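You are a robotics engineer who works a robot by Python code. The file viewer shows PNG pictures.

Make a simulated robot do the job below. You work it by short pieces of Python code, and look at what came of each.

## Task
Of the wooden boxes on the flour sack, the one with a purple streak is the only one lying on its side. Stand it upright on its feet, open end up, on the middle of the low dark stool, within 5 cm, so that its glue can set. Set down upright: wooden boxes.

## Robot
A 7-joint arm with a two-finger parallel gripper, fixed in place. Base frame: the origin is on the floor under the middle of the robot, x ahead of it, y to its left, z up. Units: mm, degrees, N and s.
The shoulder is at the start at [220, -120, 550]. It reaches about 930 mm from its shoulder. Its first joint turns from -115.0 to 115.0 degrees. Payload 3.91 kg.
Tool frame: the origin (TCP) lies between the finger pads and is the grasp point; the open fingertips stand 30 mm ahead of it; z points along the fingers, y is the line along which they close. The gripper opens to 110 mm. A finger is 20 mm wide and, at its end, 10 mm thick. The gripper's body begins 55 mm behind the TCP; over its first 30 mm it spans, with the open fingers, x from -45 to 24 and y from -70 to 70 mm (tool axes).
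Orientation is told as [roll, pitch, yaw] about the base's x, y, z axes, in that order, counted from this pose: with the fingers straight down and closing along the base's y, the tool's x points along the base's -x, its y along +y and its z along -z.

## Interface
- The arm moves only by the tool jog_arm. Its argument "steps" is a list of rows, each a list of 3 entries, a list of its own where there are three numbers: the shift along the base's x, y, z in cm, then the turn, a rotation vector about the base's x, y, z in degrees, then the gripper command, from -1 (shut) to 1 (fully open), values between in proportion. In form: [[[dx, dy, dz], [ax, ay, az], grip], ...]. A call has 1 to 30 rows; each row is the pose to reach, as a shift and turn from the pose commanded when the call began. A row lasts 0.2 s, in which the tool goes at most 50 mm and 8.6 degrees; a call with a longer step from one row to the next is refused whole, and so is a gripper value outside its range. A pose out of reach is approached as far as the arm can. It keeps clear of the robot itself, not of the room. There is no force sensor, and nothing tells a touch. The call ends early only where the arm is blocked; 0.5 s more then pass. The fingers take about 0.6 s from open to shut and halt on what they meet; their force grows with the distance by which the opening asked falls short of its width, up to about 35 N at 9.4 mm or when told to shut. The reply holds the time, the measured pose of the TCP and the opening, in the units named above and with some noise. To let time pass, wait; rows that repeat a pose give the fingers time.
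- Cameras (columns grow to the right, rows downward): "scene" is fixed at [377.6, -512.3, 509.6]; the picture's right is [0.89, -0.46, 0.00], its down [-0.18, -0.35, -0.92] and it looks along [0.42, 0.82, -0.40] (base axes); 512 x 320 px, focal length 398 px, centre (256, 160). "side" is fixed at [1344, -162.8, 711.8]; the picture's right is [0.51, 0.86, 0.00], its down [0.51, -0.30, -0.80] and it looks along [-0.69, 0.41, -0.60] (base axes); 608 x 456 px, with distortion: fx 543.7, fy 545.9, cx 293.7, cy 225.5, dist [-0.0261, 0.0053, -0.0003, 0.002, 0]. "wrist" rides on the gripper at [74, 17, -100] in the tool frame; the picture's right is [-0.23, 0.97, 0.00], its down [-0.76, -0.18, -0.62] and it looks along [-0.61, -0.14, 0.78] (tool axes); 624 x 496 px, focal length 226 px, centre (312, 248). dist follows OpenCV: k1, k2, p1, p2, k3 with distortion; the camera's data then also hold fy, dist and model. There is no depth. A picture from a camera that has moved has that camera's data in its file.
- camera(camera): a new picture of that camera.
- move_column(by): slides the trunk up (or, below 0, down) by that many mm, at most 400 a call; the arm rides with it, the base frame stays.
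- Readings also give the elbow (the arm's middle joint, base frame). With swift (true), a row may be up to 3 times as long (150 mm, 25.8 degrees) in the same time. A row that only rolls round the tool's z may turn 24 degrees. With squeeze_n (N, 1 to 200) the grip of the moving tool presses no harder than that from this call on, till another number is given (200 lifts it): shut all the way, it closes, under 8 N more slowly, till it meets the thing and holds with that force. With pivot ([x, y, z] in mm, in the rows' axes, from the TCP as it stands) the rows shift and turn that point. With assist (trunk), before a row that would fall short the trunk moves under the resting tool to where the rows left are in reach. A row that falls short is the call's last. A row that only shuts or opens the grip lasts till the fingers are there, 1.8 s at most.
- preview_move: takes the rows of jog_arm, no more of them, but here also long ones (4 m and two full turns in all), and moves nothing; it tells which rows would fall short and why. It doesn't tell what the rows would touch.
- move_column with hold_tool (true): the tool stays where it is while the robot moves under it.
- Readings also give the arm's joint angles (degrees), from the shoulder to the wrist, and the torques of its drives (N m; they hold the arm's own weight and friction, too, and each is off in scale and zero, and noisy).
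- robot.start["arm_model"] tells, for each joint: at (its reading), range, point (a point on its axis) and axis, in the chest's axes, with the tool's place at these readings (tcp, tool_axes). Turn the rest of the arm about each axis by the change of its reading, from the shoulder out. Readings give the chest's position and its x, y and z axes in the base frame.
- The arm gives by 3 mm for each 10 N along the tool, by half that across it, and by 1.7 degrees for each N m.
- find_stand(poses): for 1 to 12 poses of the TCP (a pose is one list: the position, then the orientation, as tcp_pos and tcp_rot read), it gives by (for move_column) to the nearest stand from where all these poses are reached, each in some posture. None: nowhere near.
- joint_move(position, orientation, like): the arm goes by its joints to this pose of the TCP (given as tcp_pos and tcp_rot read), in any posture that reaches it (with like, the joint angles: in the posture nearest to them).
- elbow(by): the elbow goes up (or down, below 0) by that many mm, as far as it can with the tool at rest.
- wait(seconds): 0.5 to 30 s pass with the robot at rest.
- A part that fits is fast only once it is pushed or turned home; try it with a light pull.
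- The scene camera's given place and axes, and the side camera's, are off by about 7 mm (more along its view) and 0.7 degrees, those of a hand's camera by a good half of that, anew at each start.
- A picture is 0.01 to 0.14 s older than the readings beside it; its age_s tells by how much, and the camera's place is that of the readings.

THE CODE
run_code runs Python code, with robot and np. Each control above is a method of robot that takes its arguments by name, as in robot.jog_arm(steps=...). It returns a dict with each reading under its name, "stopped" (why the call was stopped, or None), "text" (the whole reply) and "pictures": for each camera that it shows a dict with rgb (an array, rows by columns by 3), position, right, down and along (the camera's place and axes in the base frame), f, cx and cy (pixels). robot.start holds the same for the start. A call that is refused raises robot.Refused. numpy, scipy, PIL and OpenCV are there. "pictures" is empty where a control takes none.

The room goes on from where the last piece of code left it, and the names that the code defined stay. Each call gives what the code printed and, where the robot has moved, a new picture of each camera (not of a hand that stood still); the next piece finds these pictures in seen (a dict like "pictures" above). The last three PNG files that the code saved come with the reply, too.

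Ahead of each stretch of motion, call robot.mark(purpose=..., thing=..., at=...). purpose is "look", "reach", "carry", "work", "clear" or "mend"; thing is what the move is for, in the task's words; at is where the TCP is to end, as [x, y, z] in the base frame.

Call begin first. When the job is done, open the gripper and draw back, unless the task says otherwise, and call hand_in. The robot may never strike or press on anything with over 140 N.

Request:
begin()

```text
The code runs in /workdir/runs/start0.
clock: 0.0
tcp_pos: [641.6, 183.7, 317.8]
tcp_rot: [0.0, 0.1, 0.0]
width: 110.1
joint angles: [-36.7, 46.3, -1.1, 100.5, 1.5, 33.2, 34.7]
joint torques: [-2.04, -21.78, -0.56, -6.07, 0.51, 0.28, -0.18]
elbow: [463.9, 57.6, 784.4]
trunk travel left (down, up): [-125.0, 865.0]
chest position: [219.3, -0.4, 548.8]
chest axes: [[1.0, -0.0004, -0.001], [0.0004, 1.0, 0.0], [0.001, 0.0, 1.0]]
at 0 s; pictures: scene, wrist, side
```

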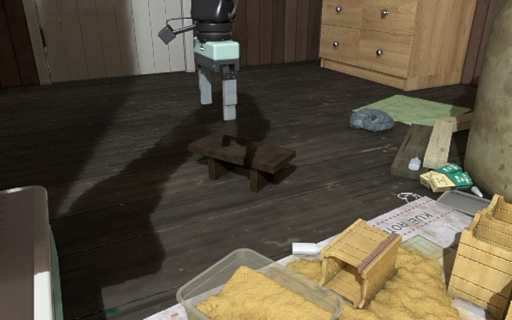

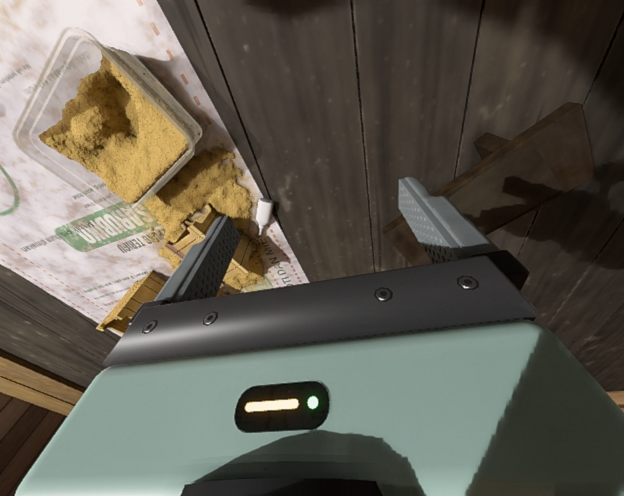

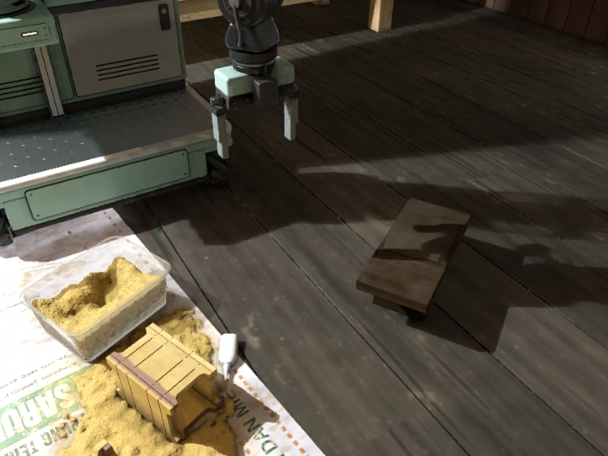

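```python
from PIL import Image
import cv2
S=robot.start
print(S.keys())
print(S['arm_model'])
P=S['pictures']
for k,v in P.items():
    print(k,{a:b for a,b in v.items() if a!='rgb'})
def crop(p,box,s,name,gain=1.0,grid=True):
    from PIL import ImageDraw
    a=p['rgb'] if isinstance(p,dict) else p
    a=(255*(a/255.)**(1/gain)).astype(np.uint8)
    im=Image.fromarray(a).crop(box); im=im.resize((im.width*s,im.height*s),Image.BICUBIC)
    if grid:
        d=ImageDraw.Draw(im)
        for x in range((box[0]+9)//10*10,box[2],10):
            X=(x-box[0]+.5)*s; d.line([(X,0),(X,8)],fill=(0,255,255)); d.text((X+1,9),str(x),fill=(0,255,255))
        for y in range((box[1]+9)//10*10,box[3],10):
            Y=(y-box[1]+.5)*s; d.line([(0,Y),(8,Y)],fill=(0,255,255)); d.text((10,Y-5),str(y),fill=(0,255,255))
    im.save(name); return im
crop(P['scene'],(280,180,512,320),6,'a.png')
crop(P['side'],(70,300,270,456),6,'b.png')
crop(P['wrist'],(80,160,300,350),5,'c.png')
```

```text
dict_keys(['stopped', 'text', 'clock', 'tcp_pos', 'tcp_rot', 'width', 'joint angles', 'joint torques', 'elbow', 'trunk travel left (down, up)', 'chest position', 'chest axes', 'pictures', 'arm_model'])
{'at': [-36.68, 46.25, -1.13, 100.53, 1.51, 33.23, 34.66], 'range': [[-112.0, 112.0], [-18.0, 155.0], [-147.0, 147.0], [2.0, 147.0], [-164.0, 164.0], [-115.0, 115.0], [-172.0, 172.0]], 'point': [[-0.4, -120.0, -99.6], [-0.5, -120.0, 0.4], [65.7, -70.6, 79.7], [241.8, 59.8, 237.1], [316.3, 112.4, 167.4], [420.2, 184.1, -25.0], [420.3, 184.1, -95.0]], 'axis': [[0.001, 0.0, -1.0], [-0.5973, 0.802, -0.0006], [0.5787, 0.4315, 0.692], [-0.5863, 0.81, -0.0148], [0.4516, 0.3116, -0.836], [-0.5684, 0.8228, -0.0003], [0.0009, 0.0002, -1.0]], 'slides': [False, False, False, False, False, False, False], 'tcp': [420.4,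 184.2, -230.0], 'tool_axes': [[-1.0, 0.0004, -0.0009], [0.0004, 1.0, 0.0002], [0.0009, 0.0002, -1.0]]}
scene {'position': array([ 377.6, -512.3,  509.6]), 'right': array([ 0.8878, -0.4603,  0.    ]), 'down': array([-0.1822, -0.3514, -0.9183]), 'along': array([ 0.4227,  0.8153, -0.3958]), 'f': 398.0, 'cx': 256.0, 'cy': 160.0, 'age_s': 0.018}
wrist {'position': array([567.4, 200.6, 417.8]), 'right': array([0.2269, 0.9739, 0.    ]), 'down': array([ 0.7622, -0.1777,  0.6224]), 'along': array([ 0.6062, -0.1413, -0.7826]), 'f': 226.5, 'cx': 312.0, 'cy': 248.0, 'age_s': 0.015}
side {'position': array([1344. , -162.8,  711.8]), 'right': array([0.5085, 0.8611, 0.    ]), 'down': array([ 0.5128, -0.3028, -0.8033]), 'along': array([-0.6917,  0.4085, -0.5955]), 'f': 543.7, 'cx': 293.7, 'cy': 225.5, 'fy': 545.9, 'dist': array([-0.0261,  0.0053, -0.0003,  0.002 ,  0.    ]), 'model': 'radial', 'age_s': 0.036}
at 0 s; pictures: a.png, b.png, c.png
```

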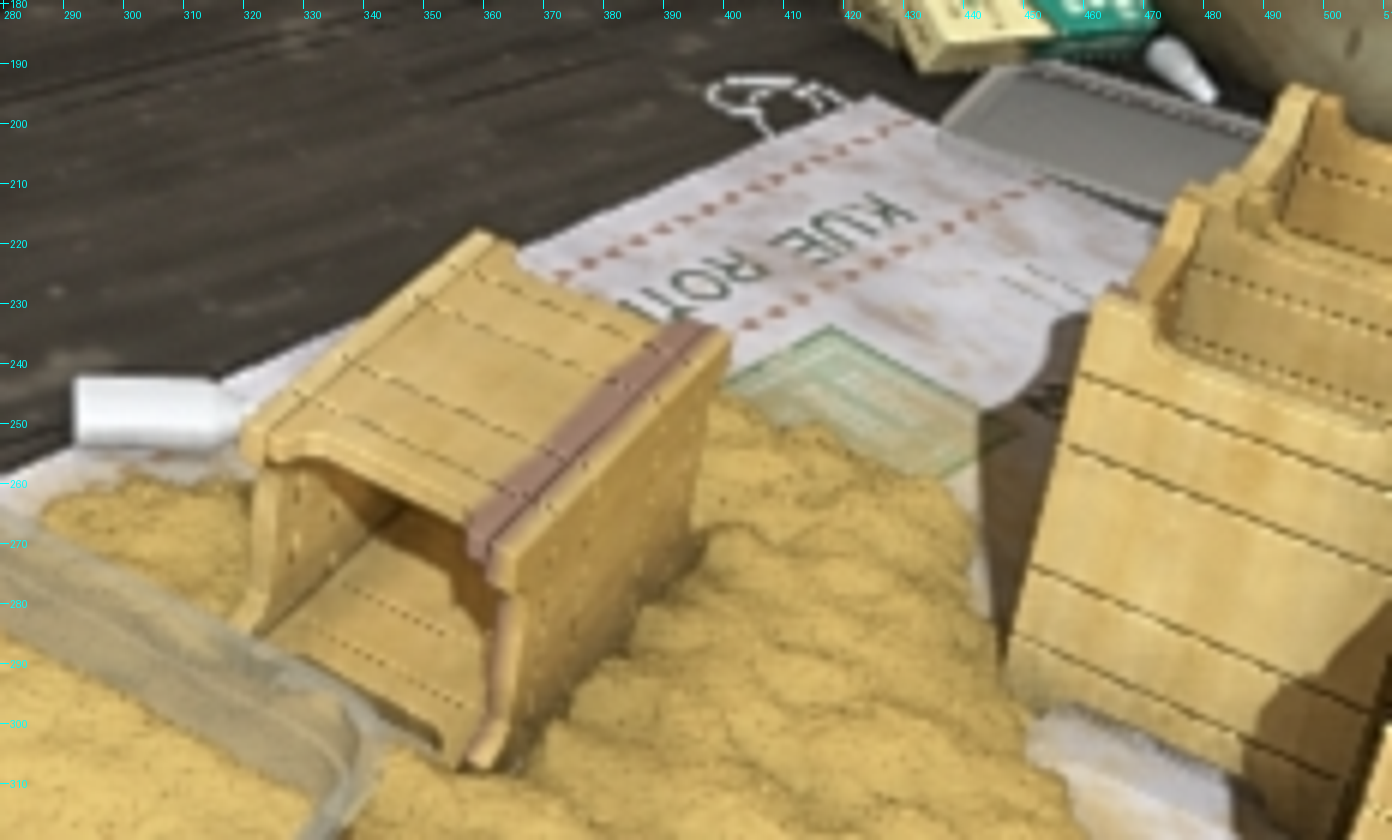

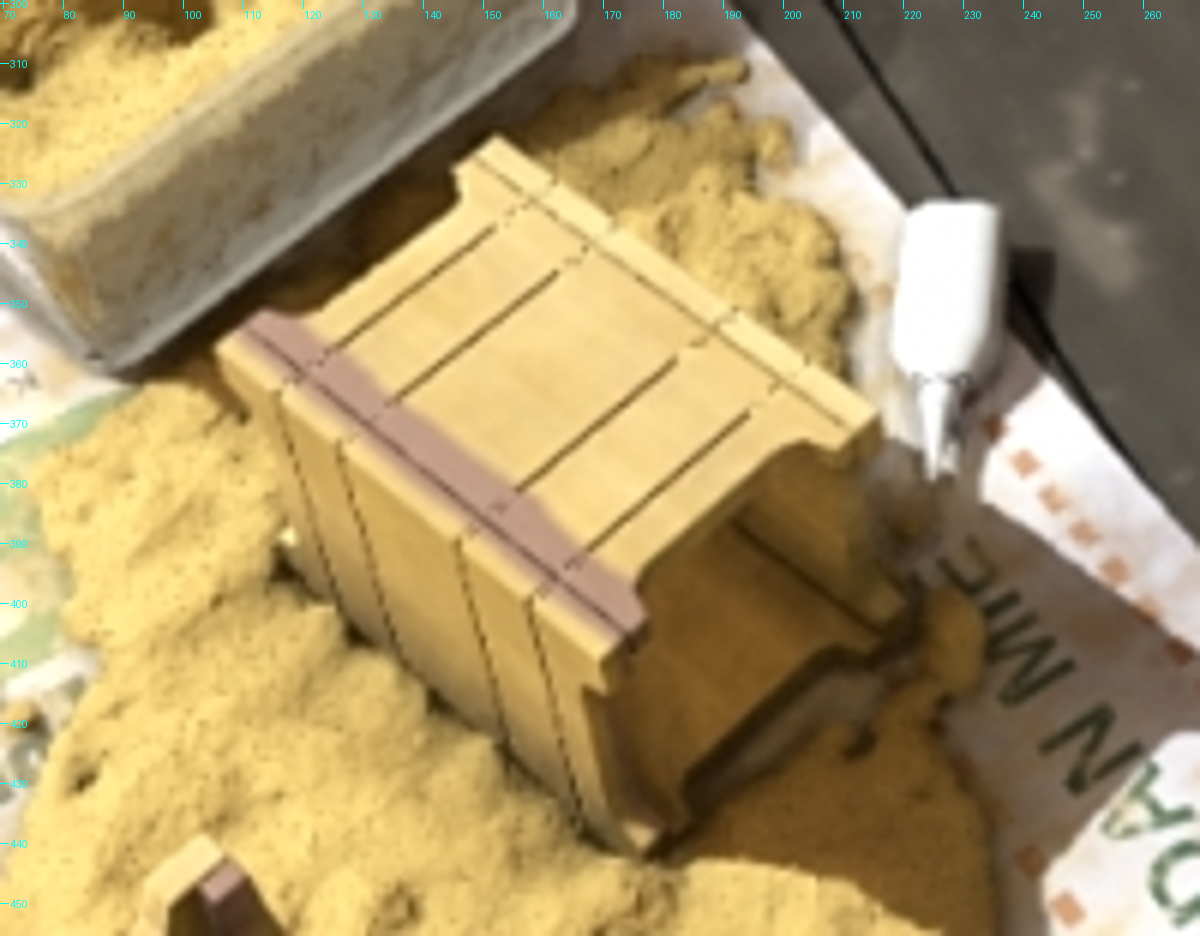

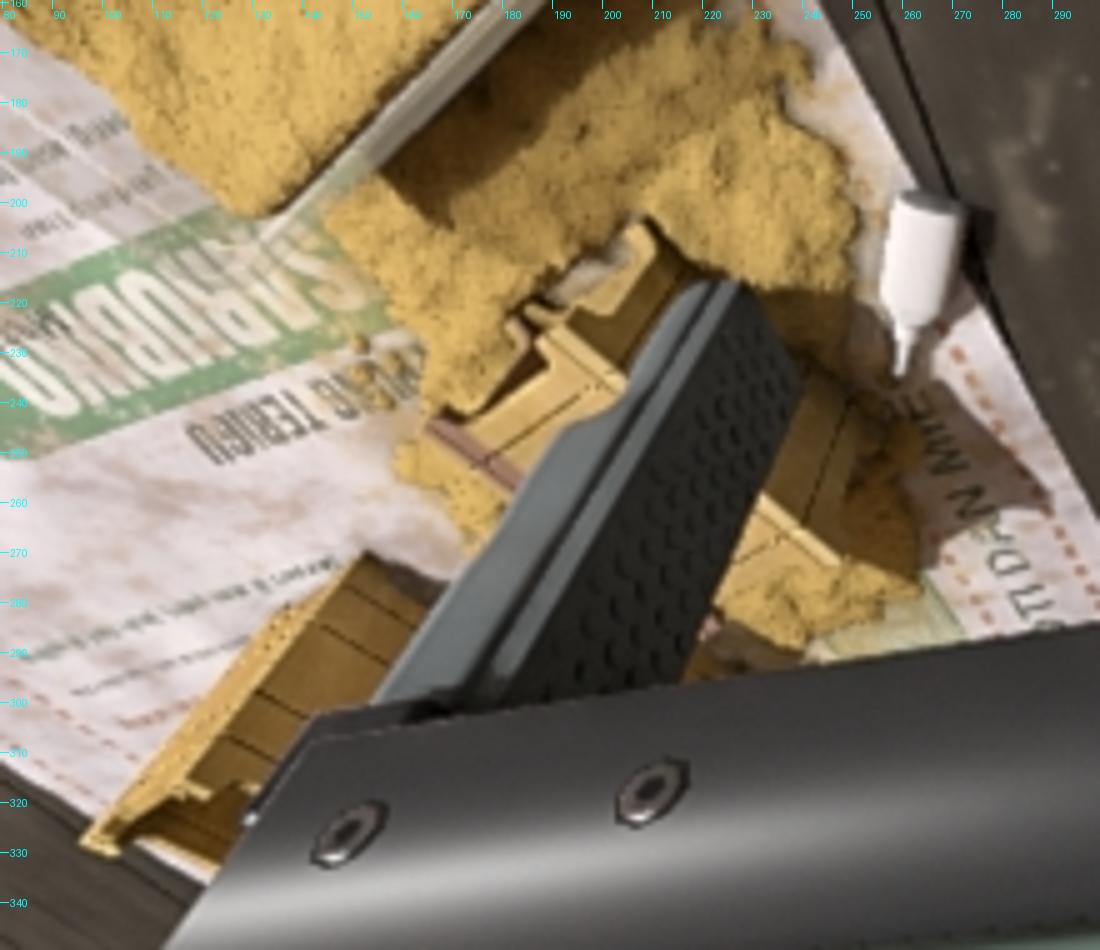

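```python
def ray(p,u,v):
    if 'dist' in p:
        K=np.array([[p['f'],0,p['cx']],[0,p['fy'],p['cy']],[0,0,1]])
        x,y=cv2.undistortPoints(np.array([[[u,v]]],float),K,np.array(p['dist']))[0,0]
    else: x,y=(u-p['cx'])/p['f'],(v-p['cy'])/p['f']
    d=x*np.array(p['right'])+y*np.array(p['down'])+np.array(p['along'])
    return np.array(p['position'],float),d/np.linalg.norm(d)
def proj(p,X):
    X=np.atleast_2d(X)-p['position']
    c=np.stack([X@p['right'],X@p['down'],X@p['along']],1)
    if 'dist' in p:
        K=np.array([[p['f'],0,p['cx']],[0,p['fy'],p['cy']],[0,0,1]])
        return cv2.projectPoints(c,np.zeros(3),np.zeros(3),K,np.array(p['dist']))[0][:,0]
    return c[:,:2]/c[:,2:]*p['f']+[p['cx'],p['cy']]
def tri(obs):
    A=np.zeros((3,3));b=np.zeros(3)
    rs=[ray(p,*uv) for p,uv in obs]
    for o,d in rs:
        M=np.eye(3)-np.outer(d,d);A+=M;b+=M@o
    X=np.linalg.solve(A,b)
    return X,[round(float(np.linalg.norm(np.cross(X-o,d))),1) for o,d in rs]
def onz(p,uv,z):
    o,d=ray(p,*uv);return o+d*(z-o[2])/d[2]
np.set_printoptions(precision=1,suppress=True)
sc,sd,wr=P['scene'],P['side'],P['wrist']
pts={'A near-left top':((320,251.5),(152,322.3),(188.5,225.5)),
 'B near-right top':((365,272),(105.5,357.5),(164.5,244.5)),
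 'C far-left top':((359.5,217.7),(216,368),(247,272)),
 'D far-right top':((401.5,236),(169.5,409.5),None),
 'near-right bottom':((361,308),None,(183,220))}
for k,v in pts.items():
    obs=[(p,uv) for p,uv in zip((sc,sd,wr),v) if uv]
    print(k,tri(obs), tri(obs[:2]))
crop(sc,(310,235,380,315),13,'a.png',1.3)
crop(sd,(155,360,235,450),12,'b.png',1.7)
crop(wr,(150,195,270,300),10,'c.png',1.3)
```

```text
A near-left top (array([730.8, -56.3,  91.6]), [6.9, 2.6, 5.9]) (array([734.8, -57.7,  95.7]), [3.1, 3.1])
B near-right top (array([ 762.1, -133.3,   87.7]), [9.1, 4.5, 9.8]) (array([ 766. , -137.3,   96.1]), [1.6, 1.6])
C far-left top (array([861.2,  -5.5,  91.4]), [8.7, 2.1, 8.3]) (array([865.7,  -8.1,  98.3]), [2.1, 2.1])
D far-right top (array([894.7, -88.5,  95.3]), [2.6, 2.6]) (array([894.7, -88.5,  95.3]), [2.6, 2.6])
near-right bottom (array([ 764.4, -130.1,    5.8]), [12.7, 12.7]) (array([ 764.4, -130.1,    5.8]), [12.7, 12.7])
at 0 s; pictures: a.png, b.png, c.png
```

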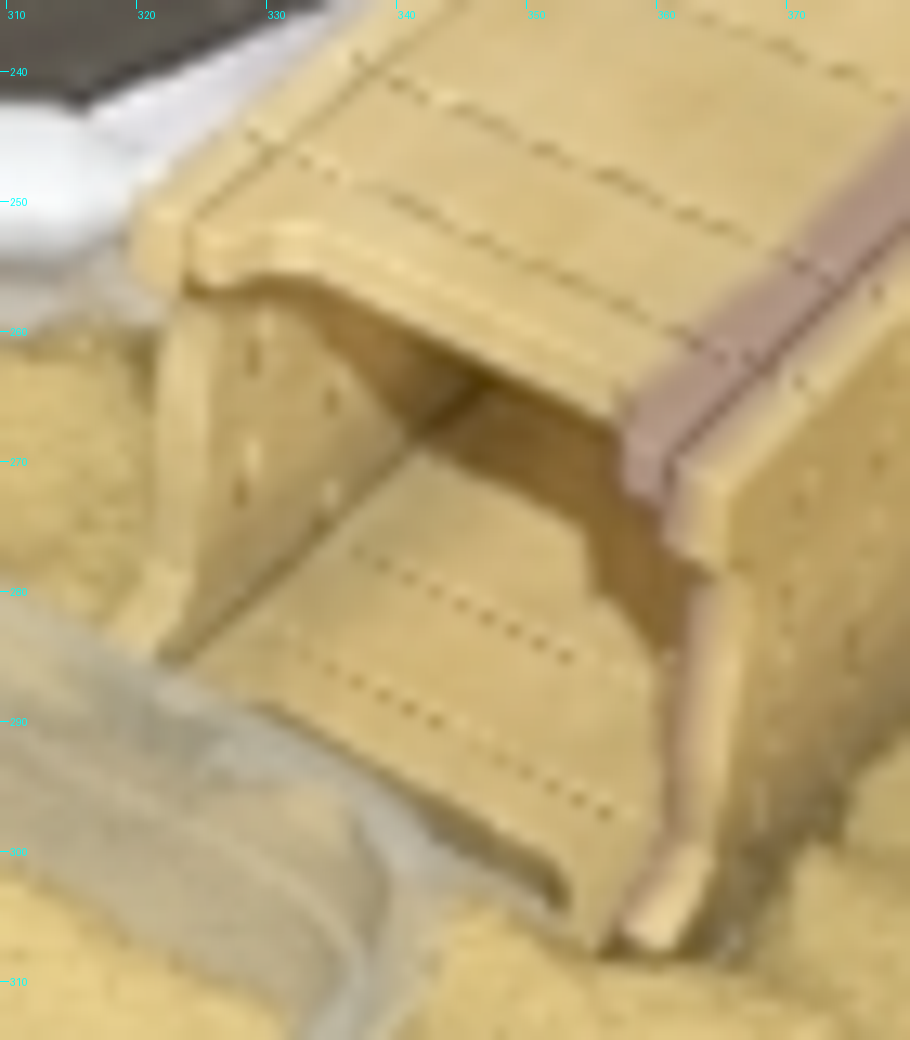

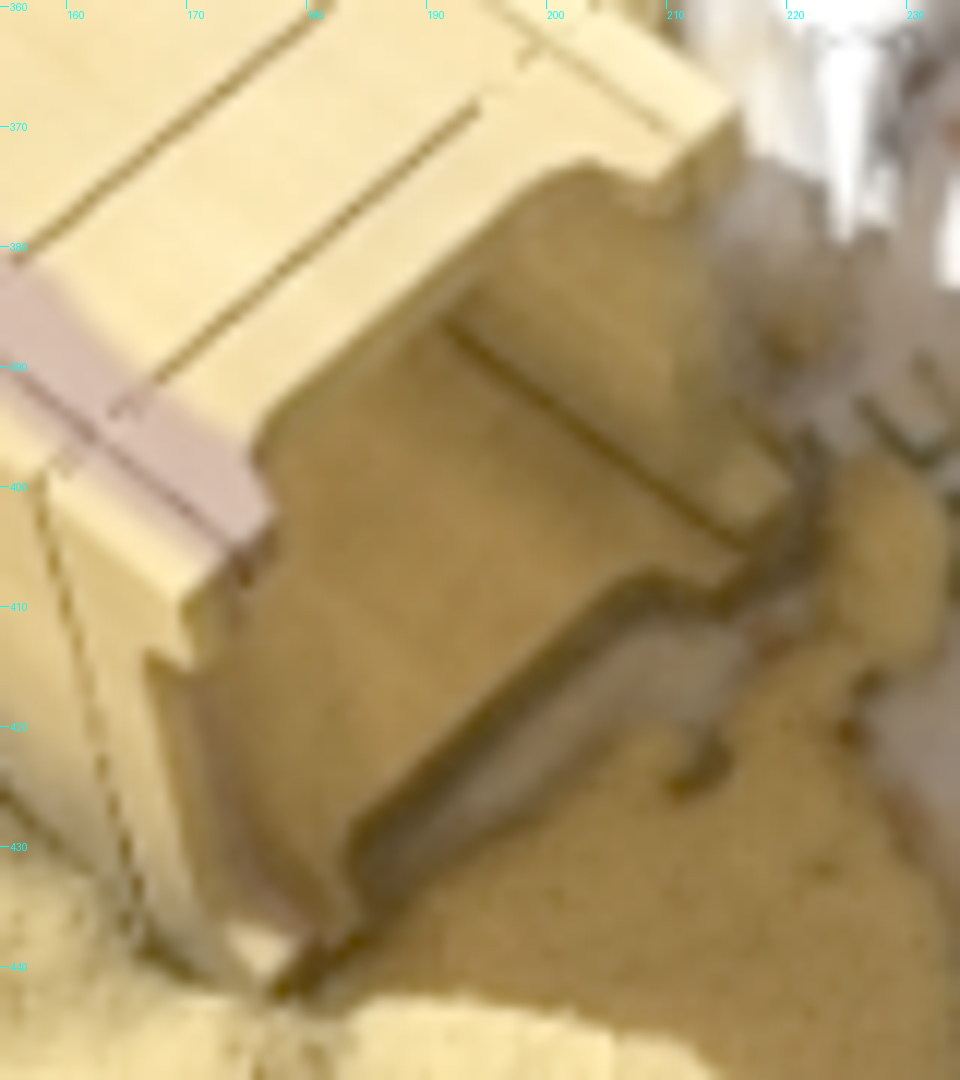

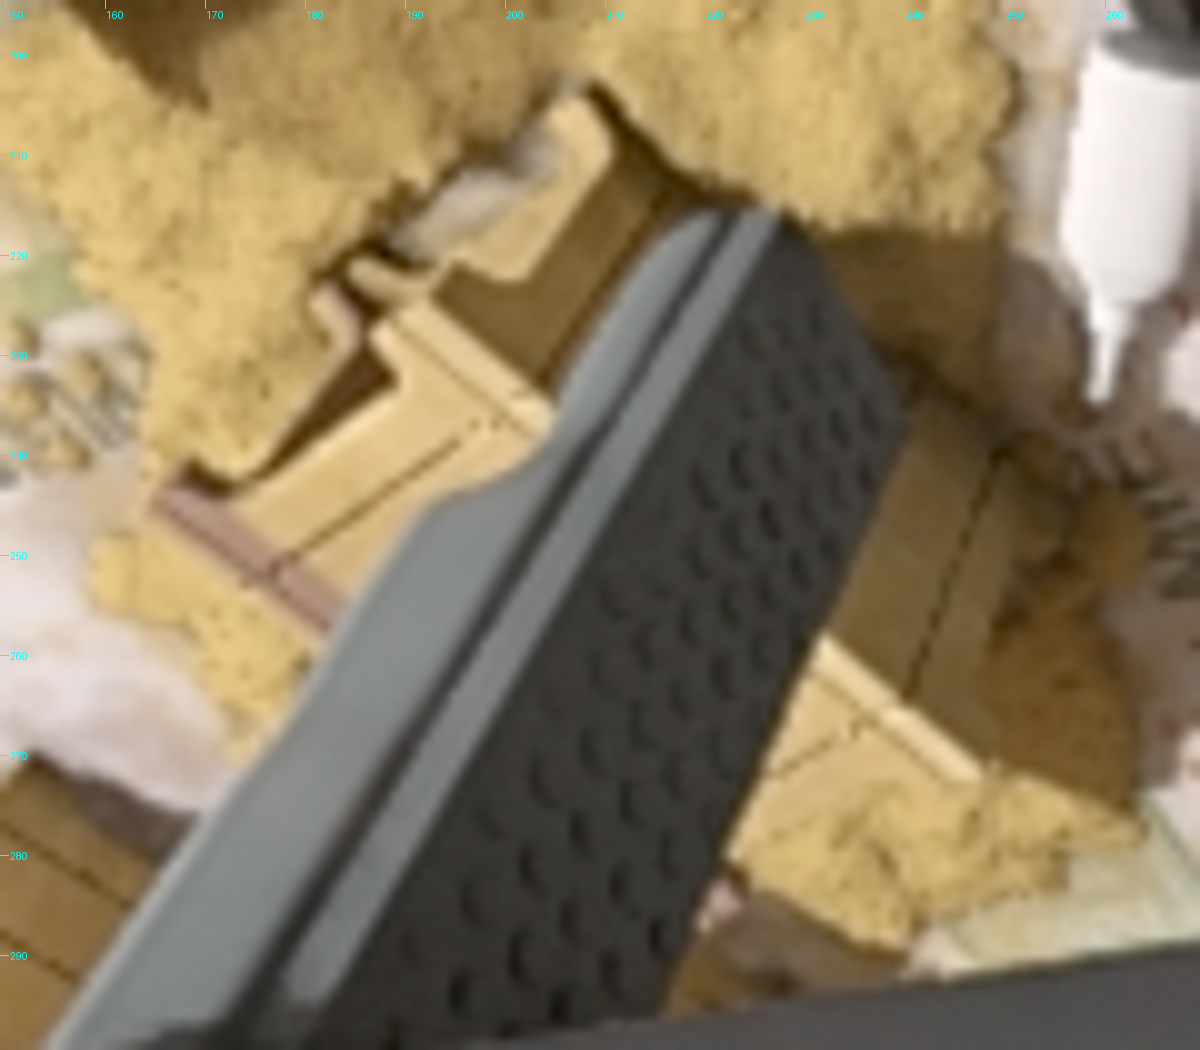

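```python
A=np.array([734.8,-57.7,96]);B=np.array([766,-137.3,96]);C=np.array([865.7,-8.1,96]);D=np.array([894.7,-88.5,96])
ax=(C+D-A-B);L=np.linalg.norm(ax)/2;ax/=np.linalg.norm(ax);print(L,ax,np.degrees(np.arctan2(ax[1],ax[0])),np.linalg.norm(A-B),np.linalg.norm(C-D))
cen=(A+B+C+D)/4;lat=np.array([-ax[1],ax[0],0])
def loc(X): return np.array([(X-cen)@ax,(X-cen)@lat,X[2]])
for z in (10,15,20):
  print(z)
  for uv in [(321.5,285.5),(346.5,264),(341.5,268.5),(355.5,307.5),(354,285),(356.5,297)]: print(' sc',uv,loc(onz(sc,uv,z)))
  for uv in [(217,405),(191.5,386),(179,438),(175,400)]: print(' sd',uv,loc(onz(sd,uv,z)))
crop(sc,(175,120,310,205),9,'a.png',2.0)
crop(sd,(345,185,485,335),7,'b.png',1.8)
crop(wr,(370,90,610,280),5,'c.png',1.8)
```

```text
138.81167097906436 [0.9 0.4 0. ] 20.75894679462938 85.49619874590918 85.47022873492267
10
 sc (321.5, 285.5) [-54.   40.7  10. ]
 sc (346.5, 264) [31.3 38.3 10. ]
 sc (341.5, 268.5) [12.7 38.5 10. ]
 sc (355.5, 307.5) [-61.6 -32.8  10. ]
 sc (354, 285) [-13.1  -3.   10. ]
 sc (356.5, 297) [-37.9 -21.7  10. ]
 sd (217, 405) [63.1 42.4 10. ]
 sd (191.5, 386) [ 7.7 41.9 10. ]
 sd (179, 438) [ 59.8 -30.8  10. ]
 sd (175, 400) [ 7.1  8.5 10. ]
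15
 sc (321.5, 285.5) [-59.1  37.7  15. ]
 sc (346.5, 264) [25.3 35.3 15. ]
 sc (341.5, 268.5) [ 6.9 35.5 15. ]
 sc (355.5, 307.5) [-66.7 -35.1  15. ]
 sc (354, 285) [-18.6  -5.5  15. ]
 sc (356.5, 297) [-43.2 -24.   15. ]
 sd (217, 405) [65.9 40.2 15. ]
 sd (191.5, 386) [10.9 39.7 15. ]
 sd (179, 438) [ 62.7 -32.5  15. ]
 sd (175, 400) [10.3  6.5 15. ]
20
 sc (321.5, 285.5) [-64.2  34.8  20. ]
 sc (346.5, 264) [19.4 32.4 20. ]
 sc (341.5, 268.5) [ 1.1 32.6 20. ]
 sc (355.5, 307.5) [-71.7 -37.3  20. ]
 sc (354, 285) [-24.2  -8.   20. ]
 sc (356.5, 297) [-48.4 -26.4  20. ]
 sd (217, 405) [68.8 37.9 20. ]
 sd (191.5, 386) [14.2 37.4 20. ]
 sd (179, 438) [ 65.6 -34.2  20. ]
 sd (175, 400) [13.6  4.5 20. ]
at 0 s; pictures: a.png, b.png, c.png
```

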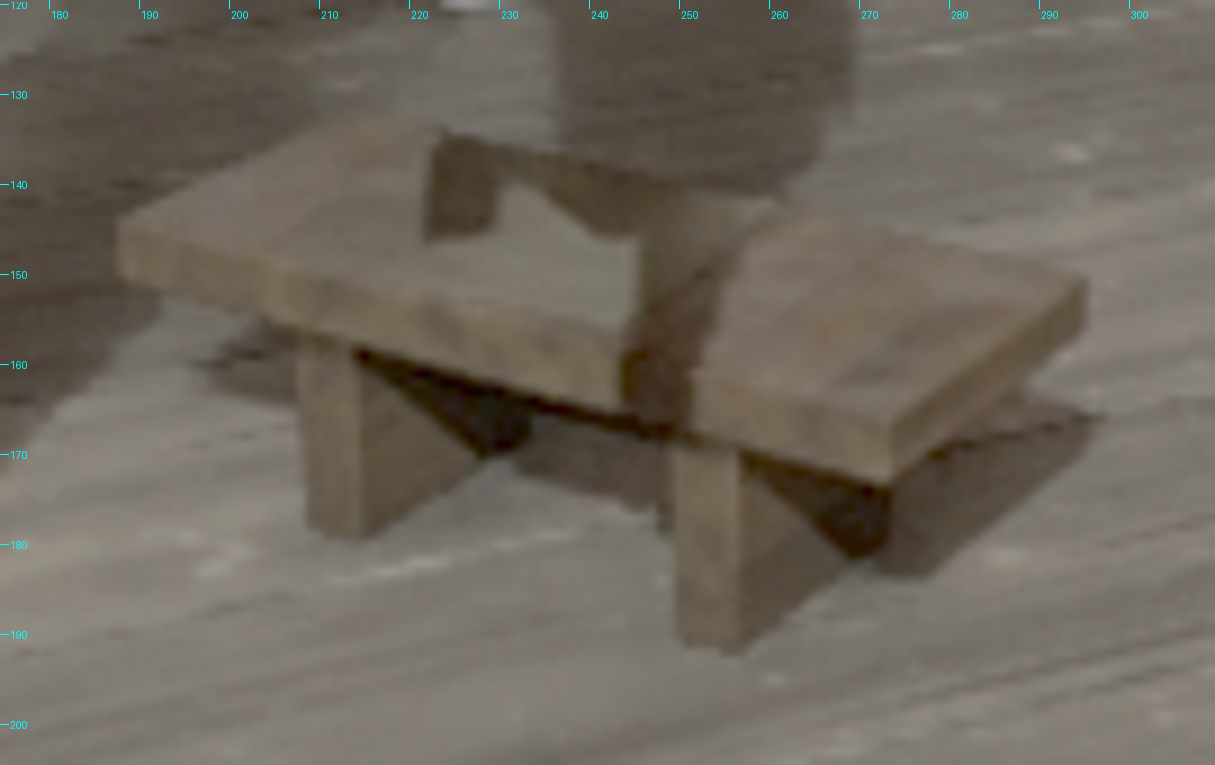

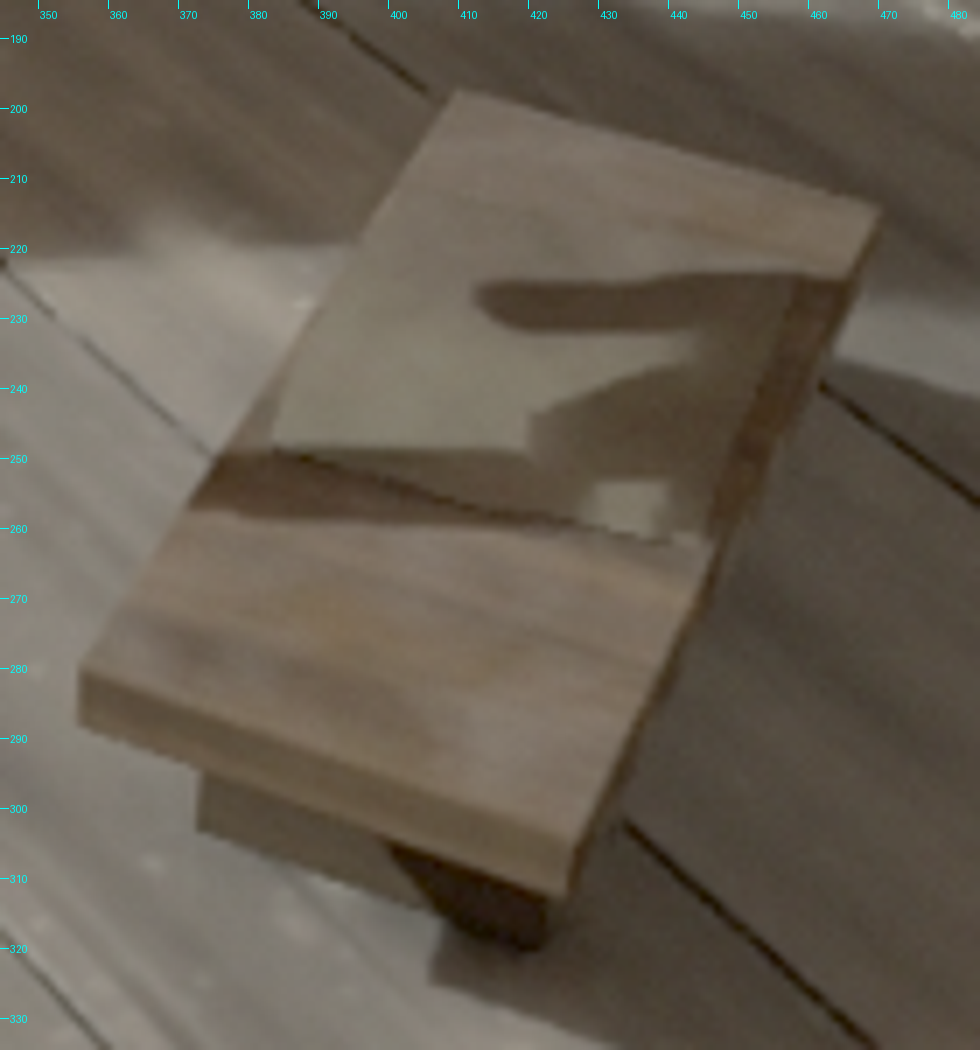

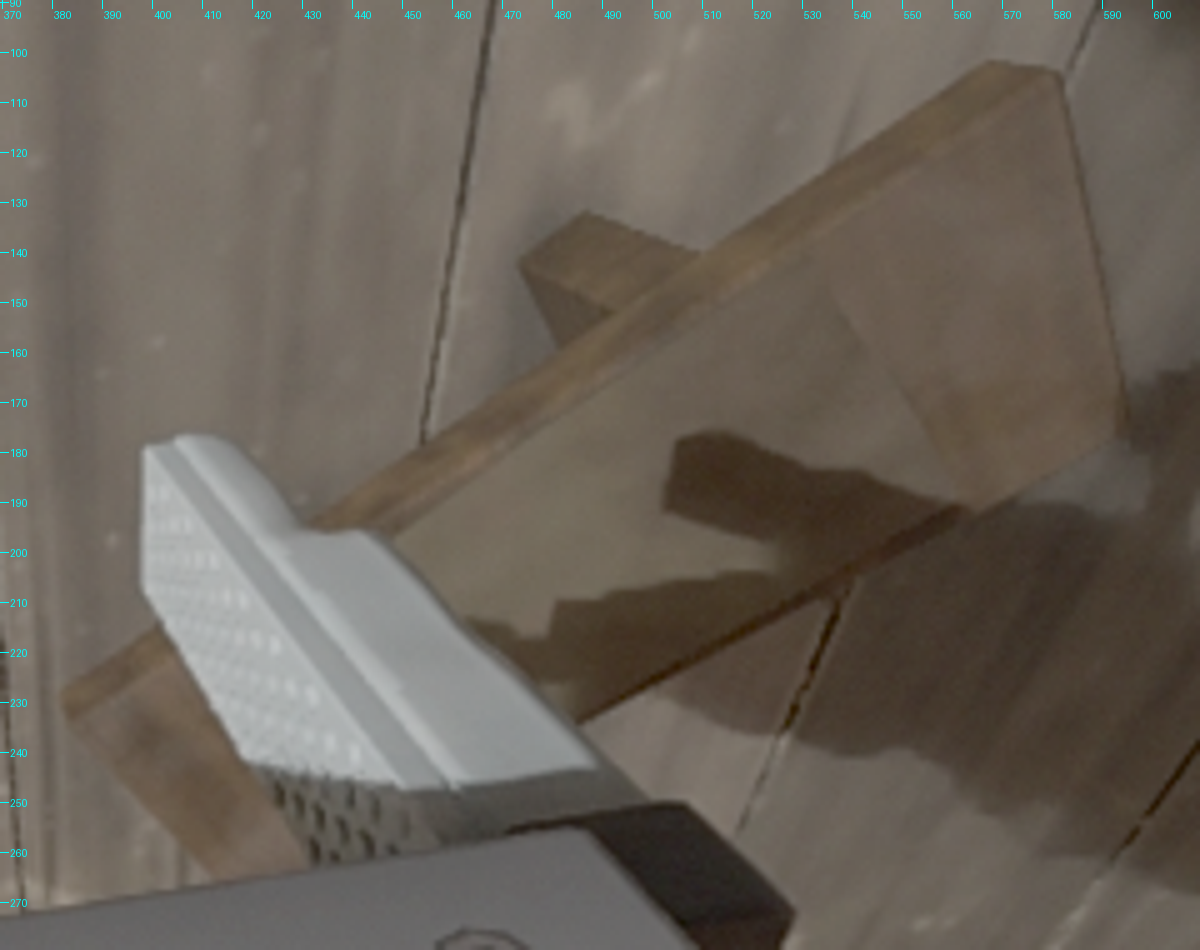

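```python
def avg(cam,n=12):
    ps=[robot.camera(camera=cam)['pictures'][cam] for i in range(n)]
    p=dict(ps[-1]);p['rgb']=np.mean([q['rgb'].astype(float) for q in ps],0);return p
sc,sd,wr=avg('scene'),avg('side'),avg('wrist',6)
def stretch(p,lo,hi): return np.clip((p['rgb']-lo)/(hi-lo),0,1)*255
crop(stretch(sc,30,200),(310,235,380,315),13,'a.png',1.2)
crop(stretch(sd,10,130),(155,360,235,450),12,'b.png',1.0)
crop(stretch(sc,30,255),(430,180,512,320),8,'c.png',1.0)
```

```text
at 0 s; pictures: a.png, b.png, c.png
```

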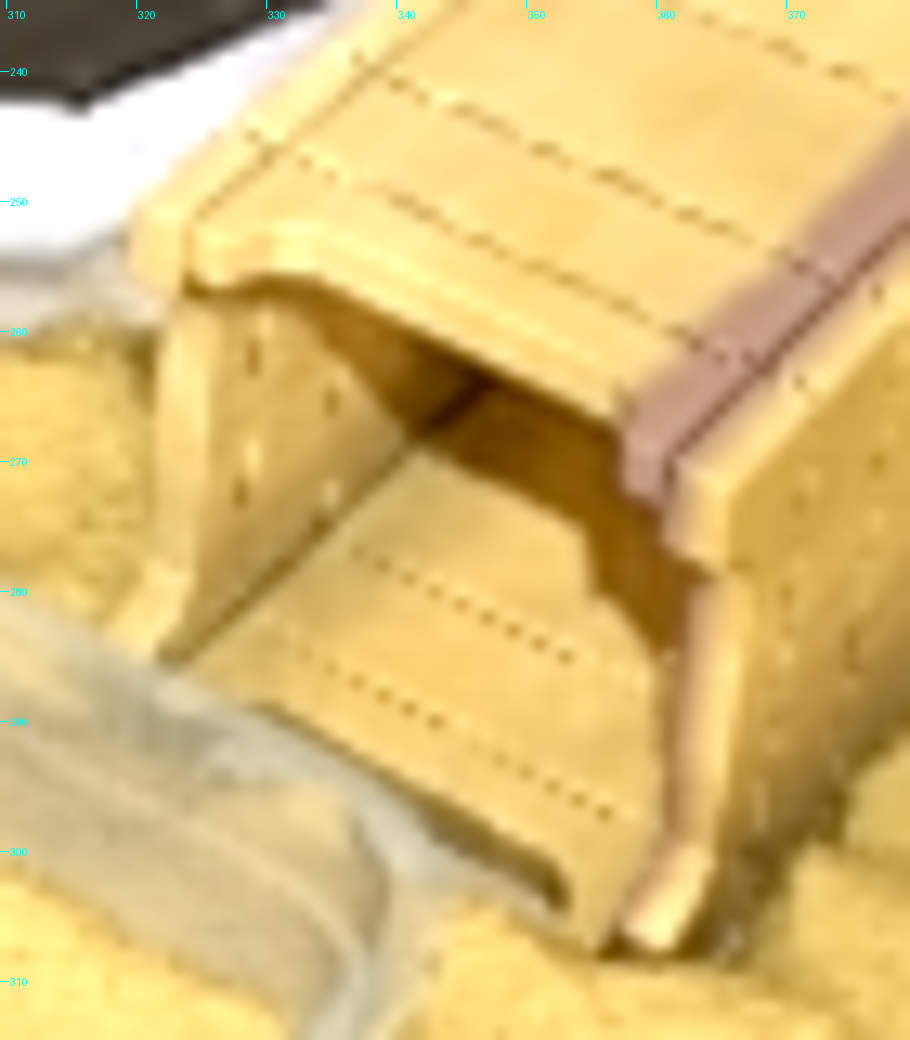

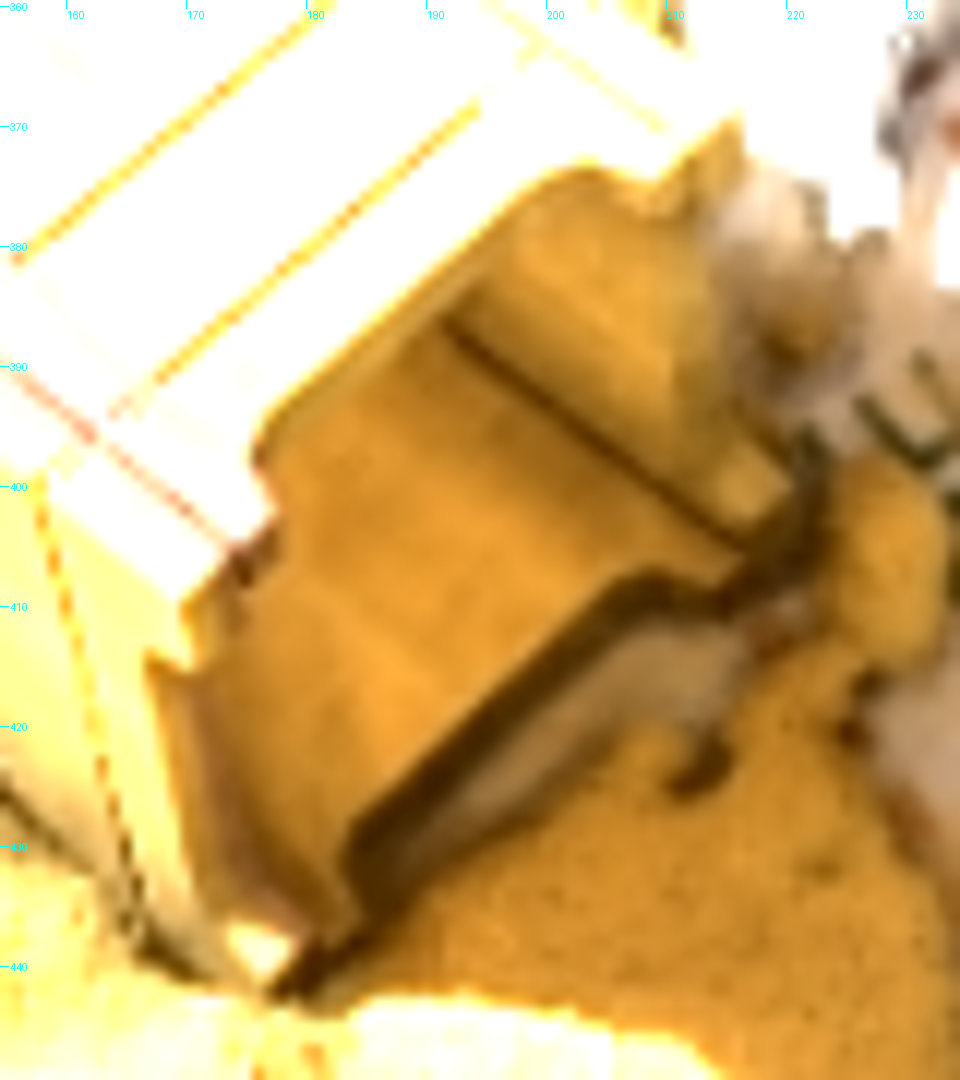

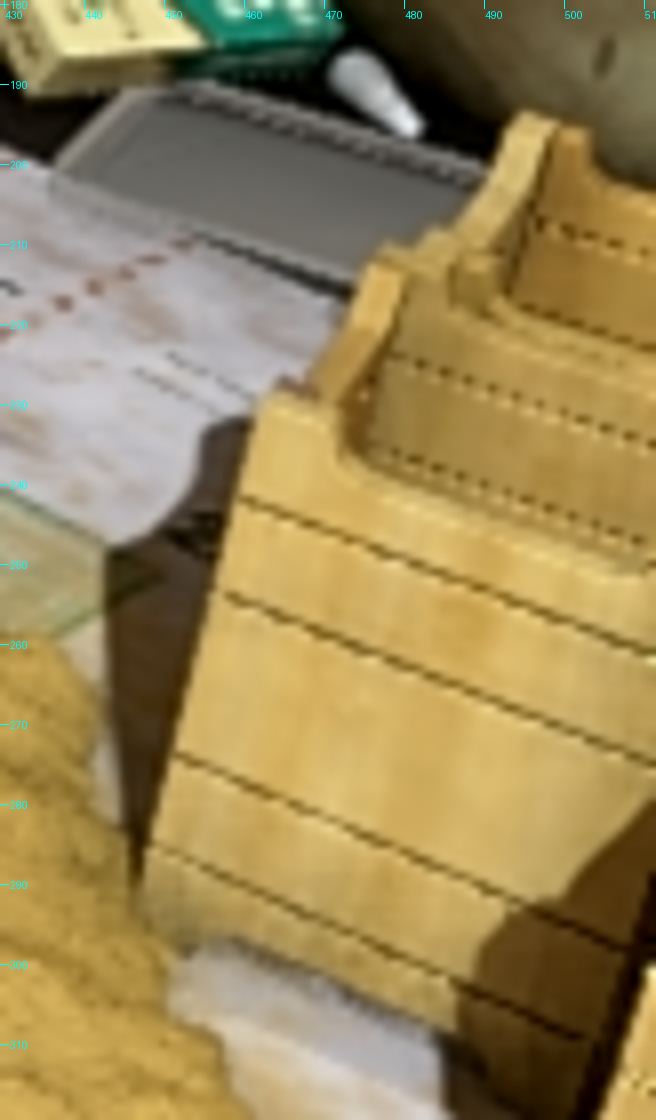

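```python
def rect(p,O,ex,ey,w,h,s=6,img=None):
    xs=np.arange(-w/2,w/2,1/s);ys=np.arange(-h/2,h/2,1/s)
    X,Y=np.meshgrid(xs,ys)
    W=O+X.reshape(-1,1)*ex+Y.reshape(-1,1)*ey
    uv=proj(p,W).reshape(*X.shape,2).astype(np.float32)
    a=(p['rgb'] if img is None else img).astype(np.float32)
    r=np.clip(cv2.remap(a,uv[...,0],uv[...,1],cv2.INTER_CUBIC),0,255).astype(np.uint8).copy()
    for x in range(int(-w/2)//10*10+10,int(w/2),10):
        X=int((x+w/2)*s);cv2.line(r,(X,0),(X,8),(0,255,255));cv2.putText(r,str(x),(X-8,20),0,.35,(0,255,255))
    for y in range(int(-h/2)//10*10+10,int(h/2),10):
        Y=int((y+h/2)*s);cv2.line(r,(0,Y),(8,Y),(0,255,255));cv2.putText(r,str(y),(10,Y+4),0,.35,(0,255,255))
    return r
r1=rect(sd,cen,ax,-lat,170,110);r2=rect(sc,cen,ax,-lat,170,110)
Image.fromarray(np.vstack([r1,r2])).save('a.png')
c2=cen.copy();c2[2]=18
r1=rect(sd,c2,ax,-lat,170,110,img=stretch(sd,10,130));r2=rect(sc,c2,ax,-lat,170,110)
Image.fromarray(np.vstack([r1,r2])).save('b.png')
crop(wr,(90,255,190,345),11,'c.png',1.2)
```

```text
at 0 s; pictures: a.png, b.png, c.png
```

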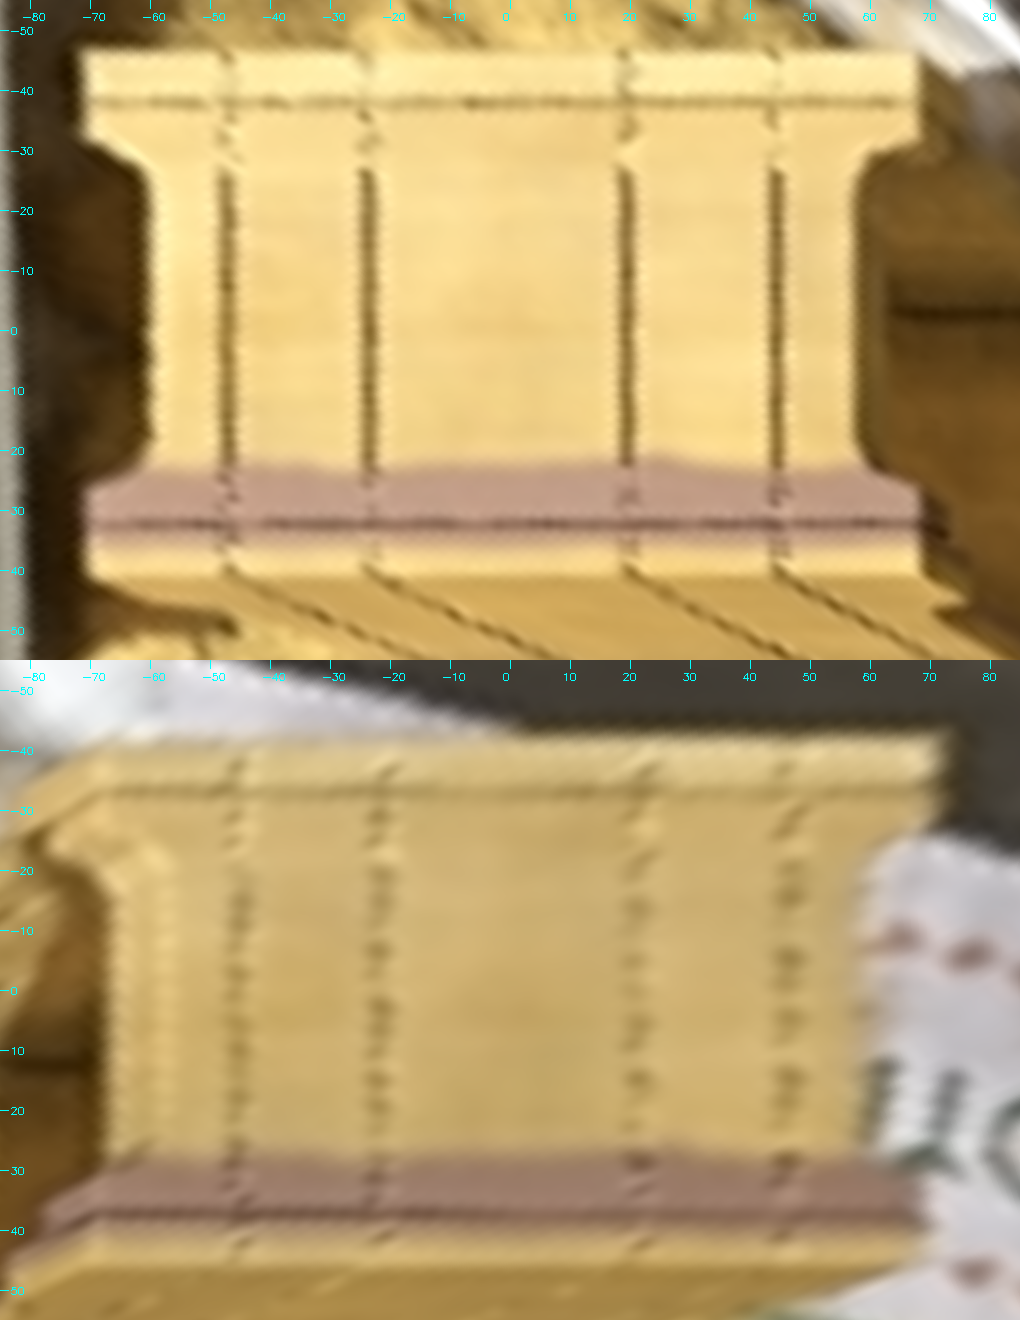

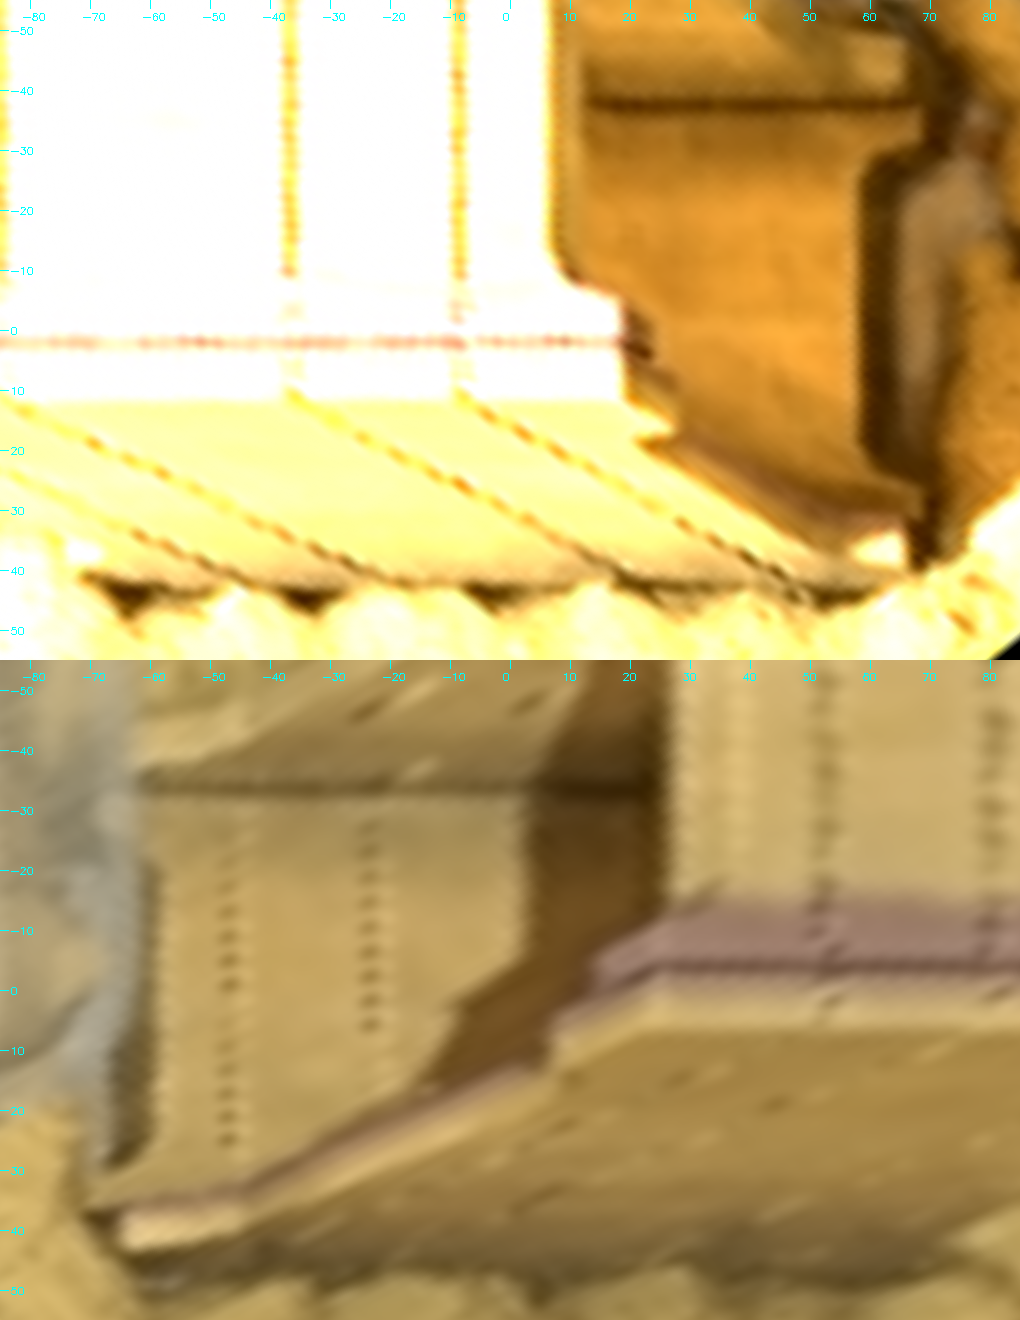

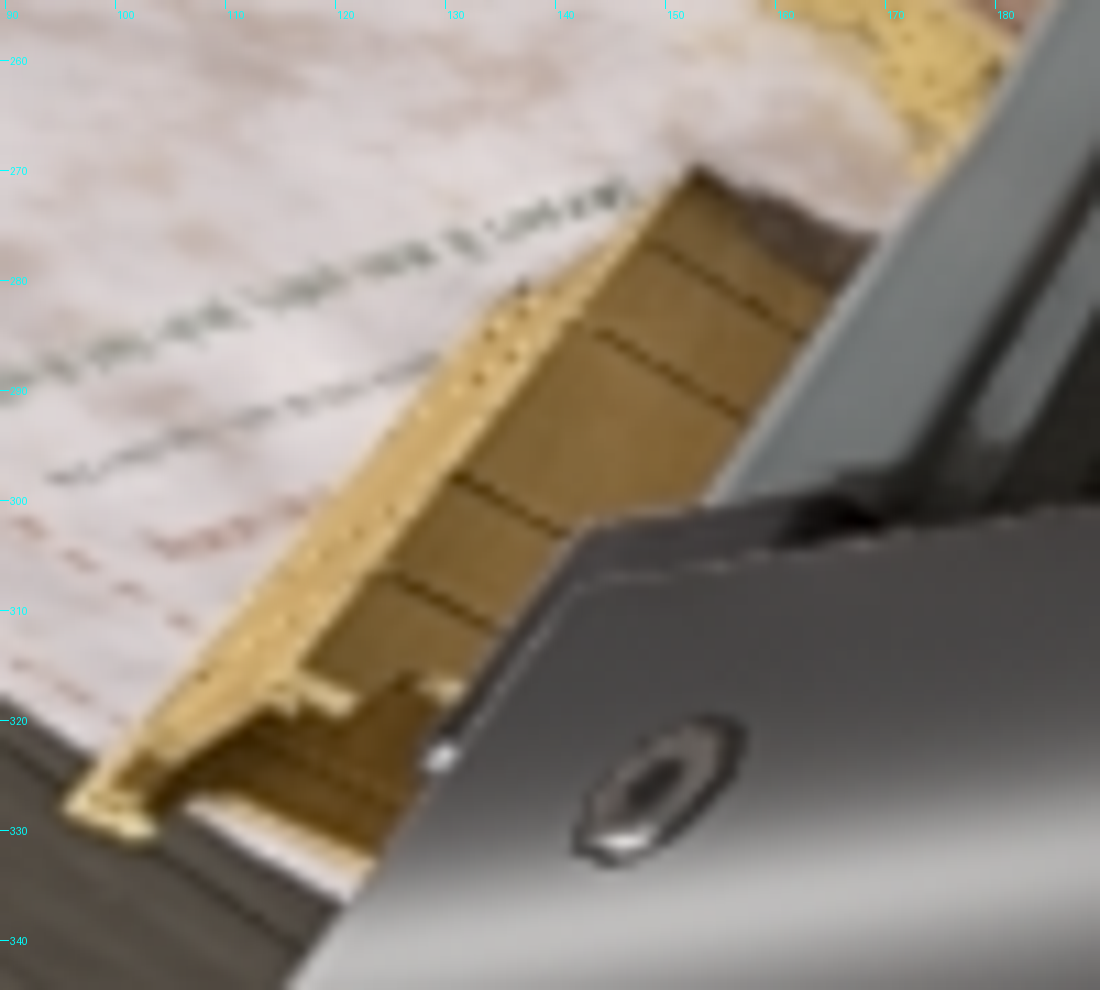

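```python
from PIL import ImageDraw
def over(p,box,s,name,pts,gain=1.0,lines=()):
    im=crop(p,box,s,name,gain);d=ImageDraw.Draw(im)
    f=lambda X:(proj(p,np.array(X,float))-[box[0],box[1]]+.5)*s
    if len(pts):
        for u,v in f(pts): d.ellipse([u-2,v-2,u+2,v+2],outline=(255,0,0))
    for a,b in lines:
        q=f([a,b]);d.line([tuple(q[0]),tuple(q[1])],fill=(255,0,0))
    im.save(name);return im
T0=np.array(S['tcp_pos'])
tips=[T0+[x,y,-30] for x in(-10,10) for y in(-65,-55,55,65)]
over(sc,(180,50,260,130),12,'a.png',tips,1.3)
over(sd,(200,75,310,170),10,'b.png',tips,1.3)
crop(sd,(10,225,190,375),6,'c.png',1.0)
print(proj(wr,np.array(tips)))
```

```text
[[215.  222.1]
 [228.7 219.2]
 [398.5 183.1]
 [415.9 179.4]
 [228.4 245. ]
 [241.2 242.5]
 [398.4 211.9]
 [414.3 208.8]]
at 0 s; pictures: a.png, b.png, c.png
```

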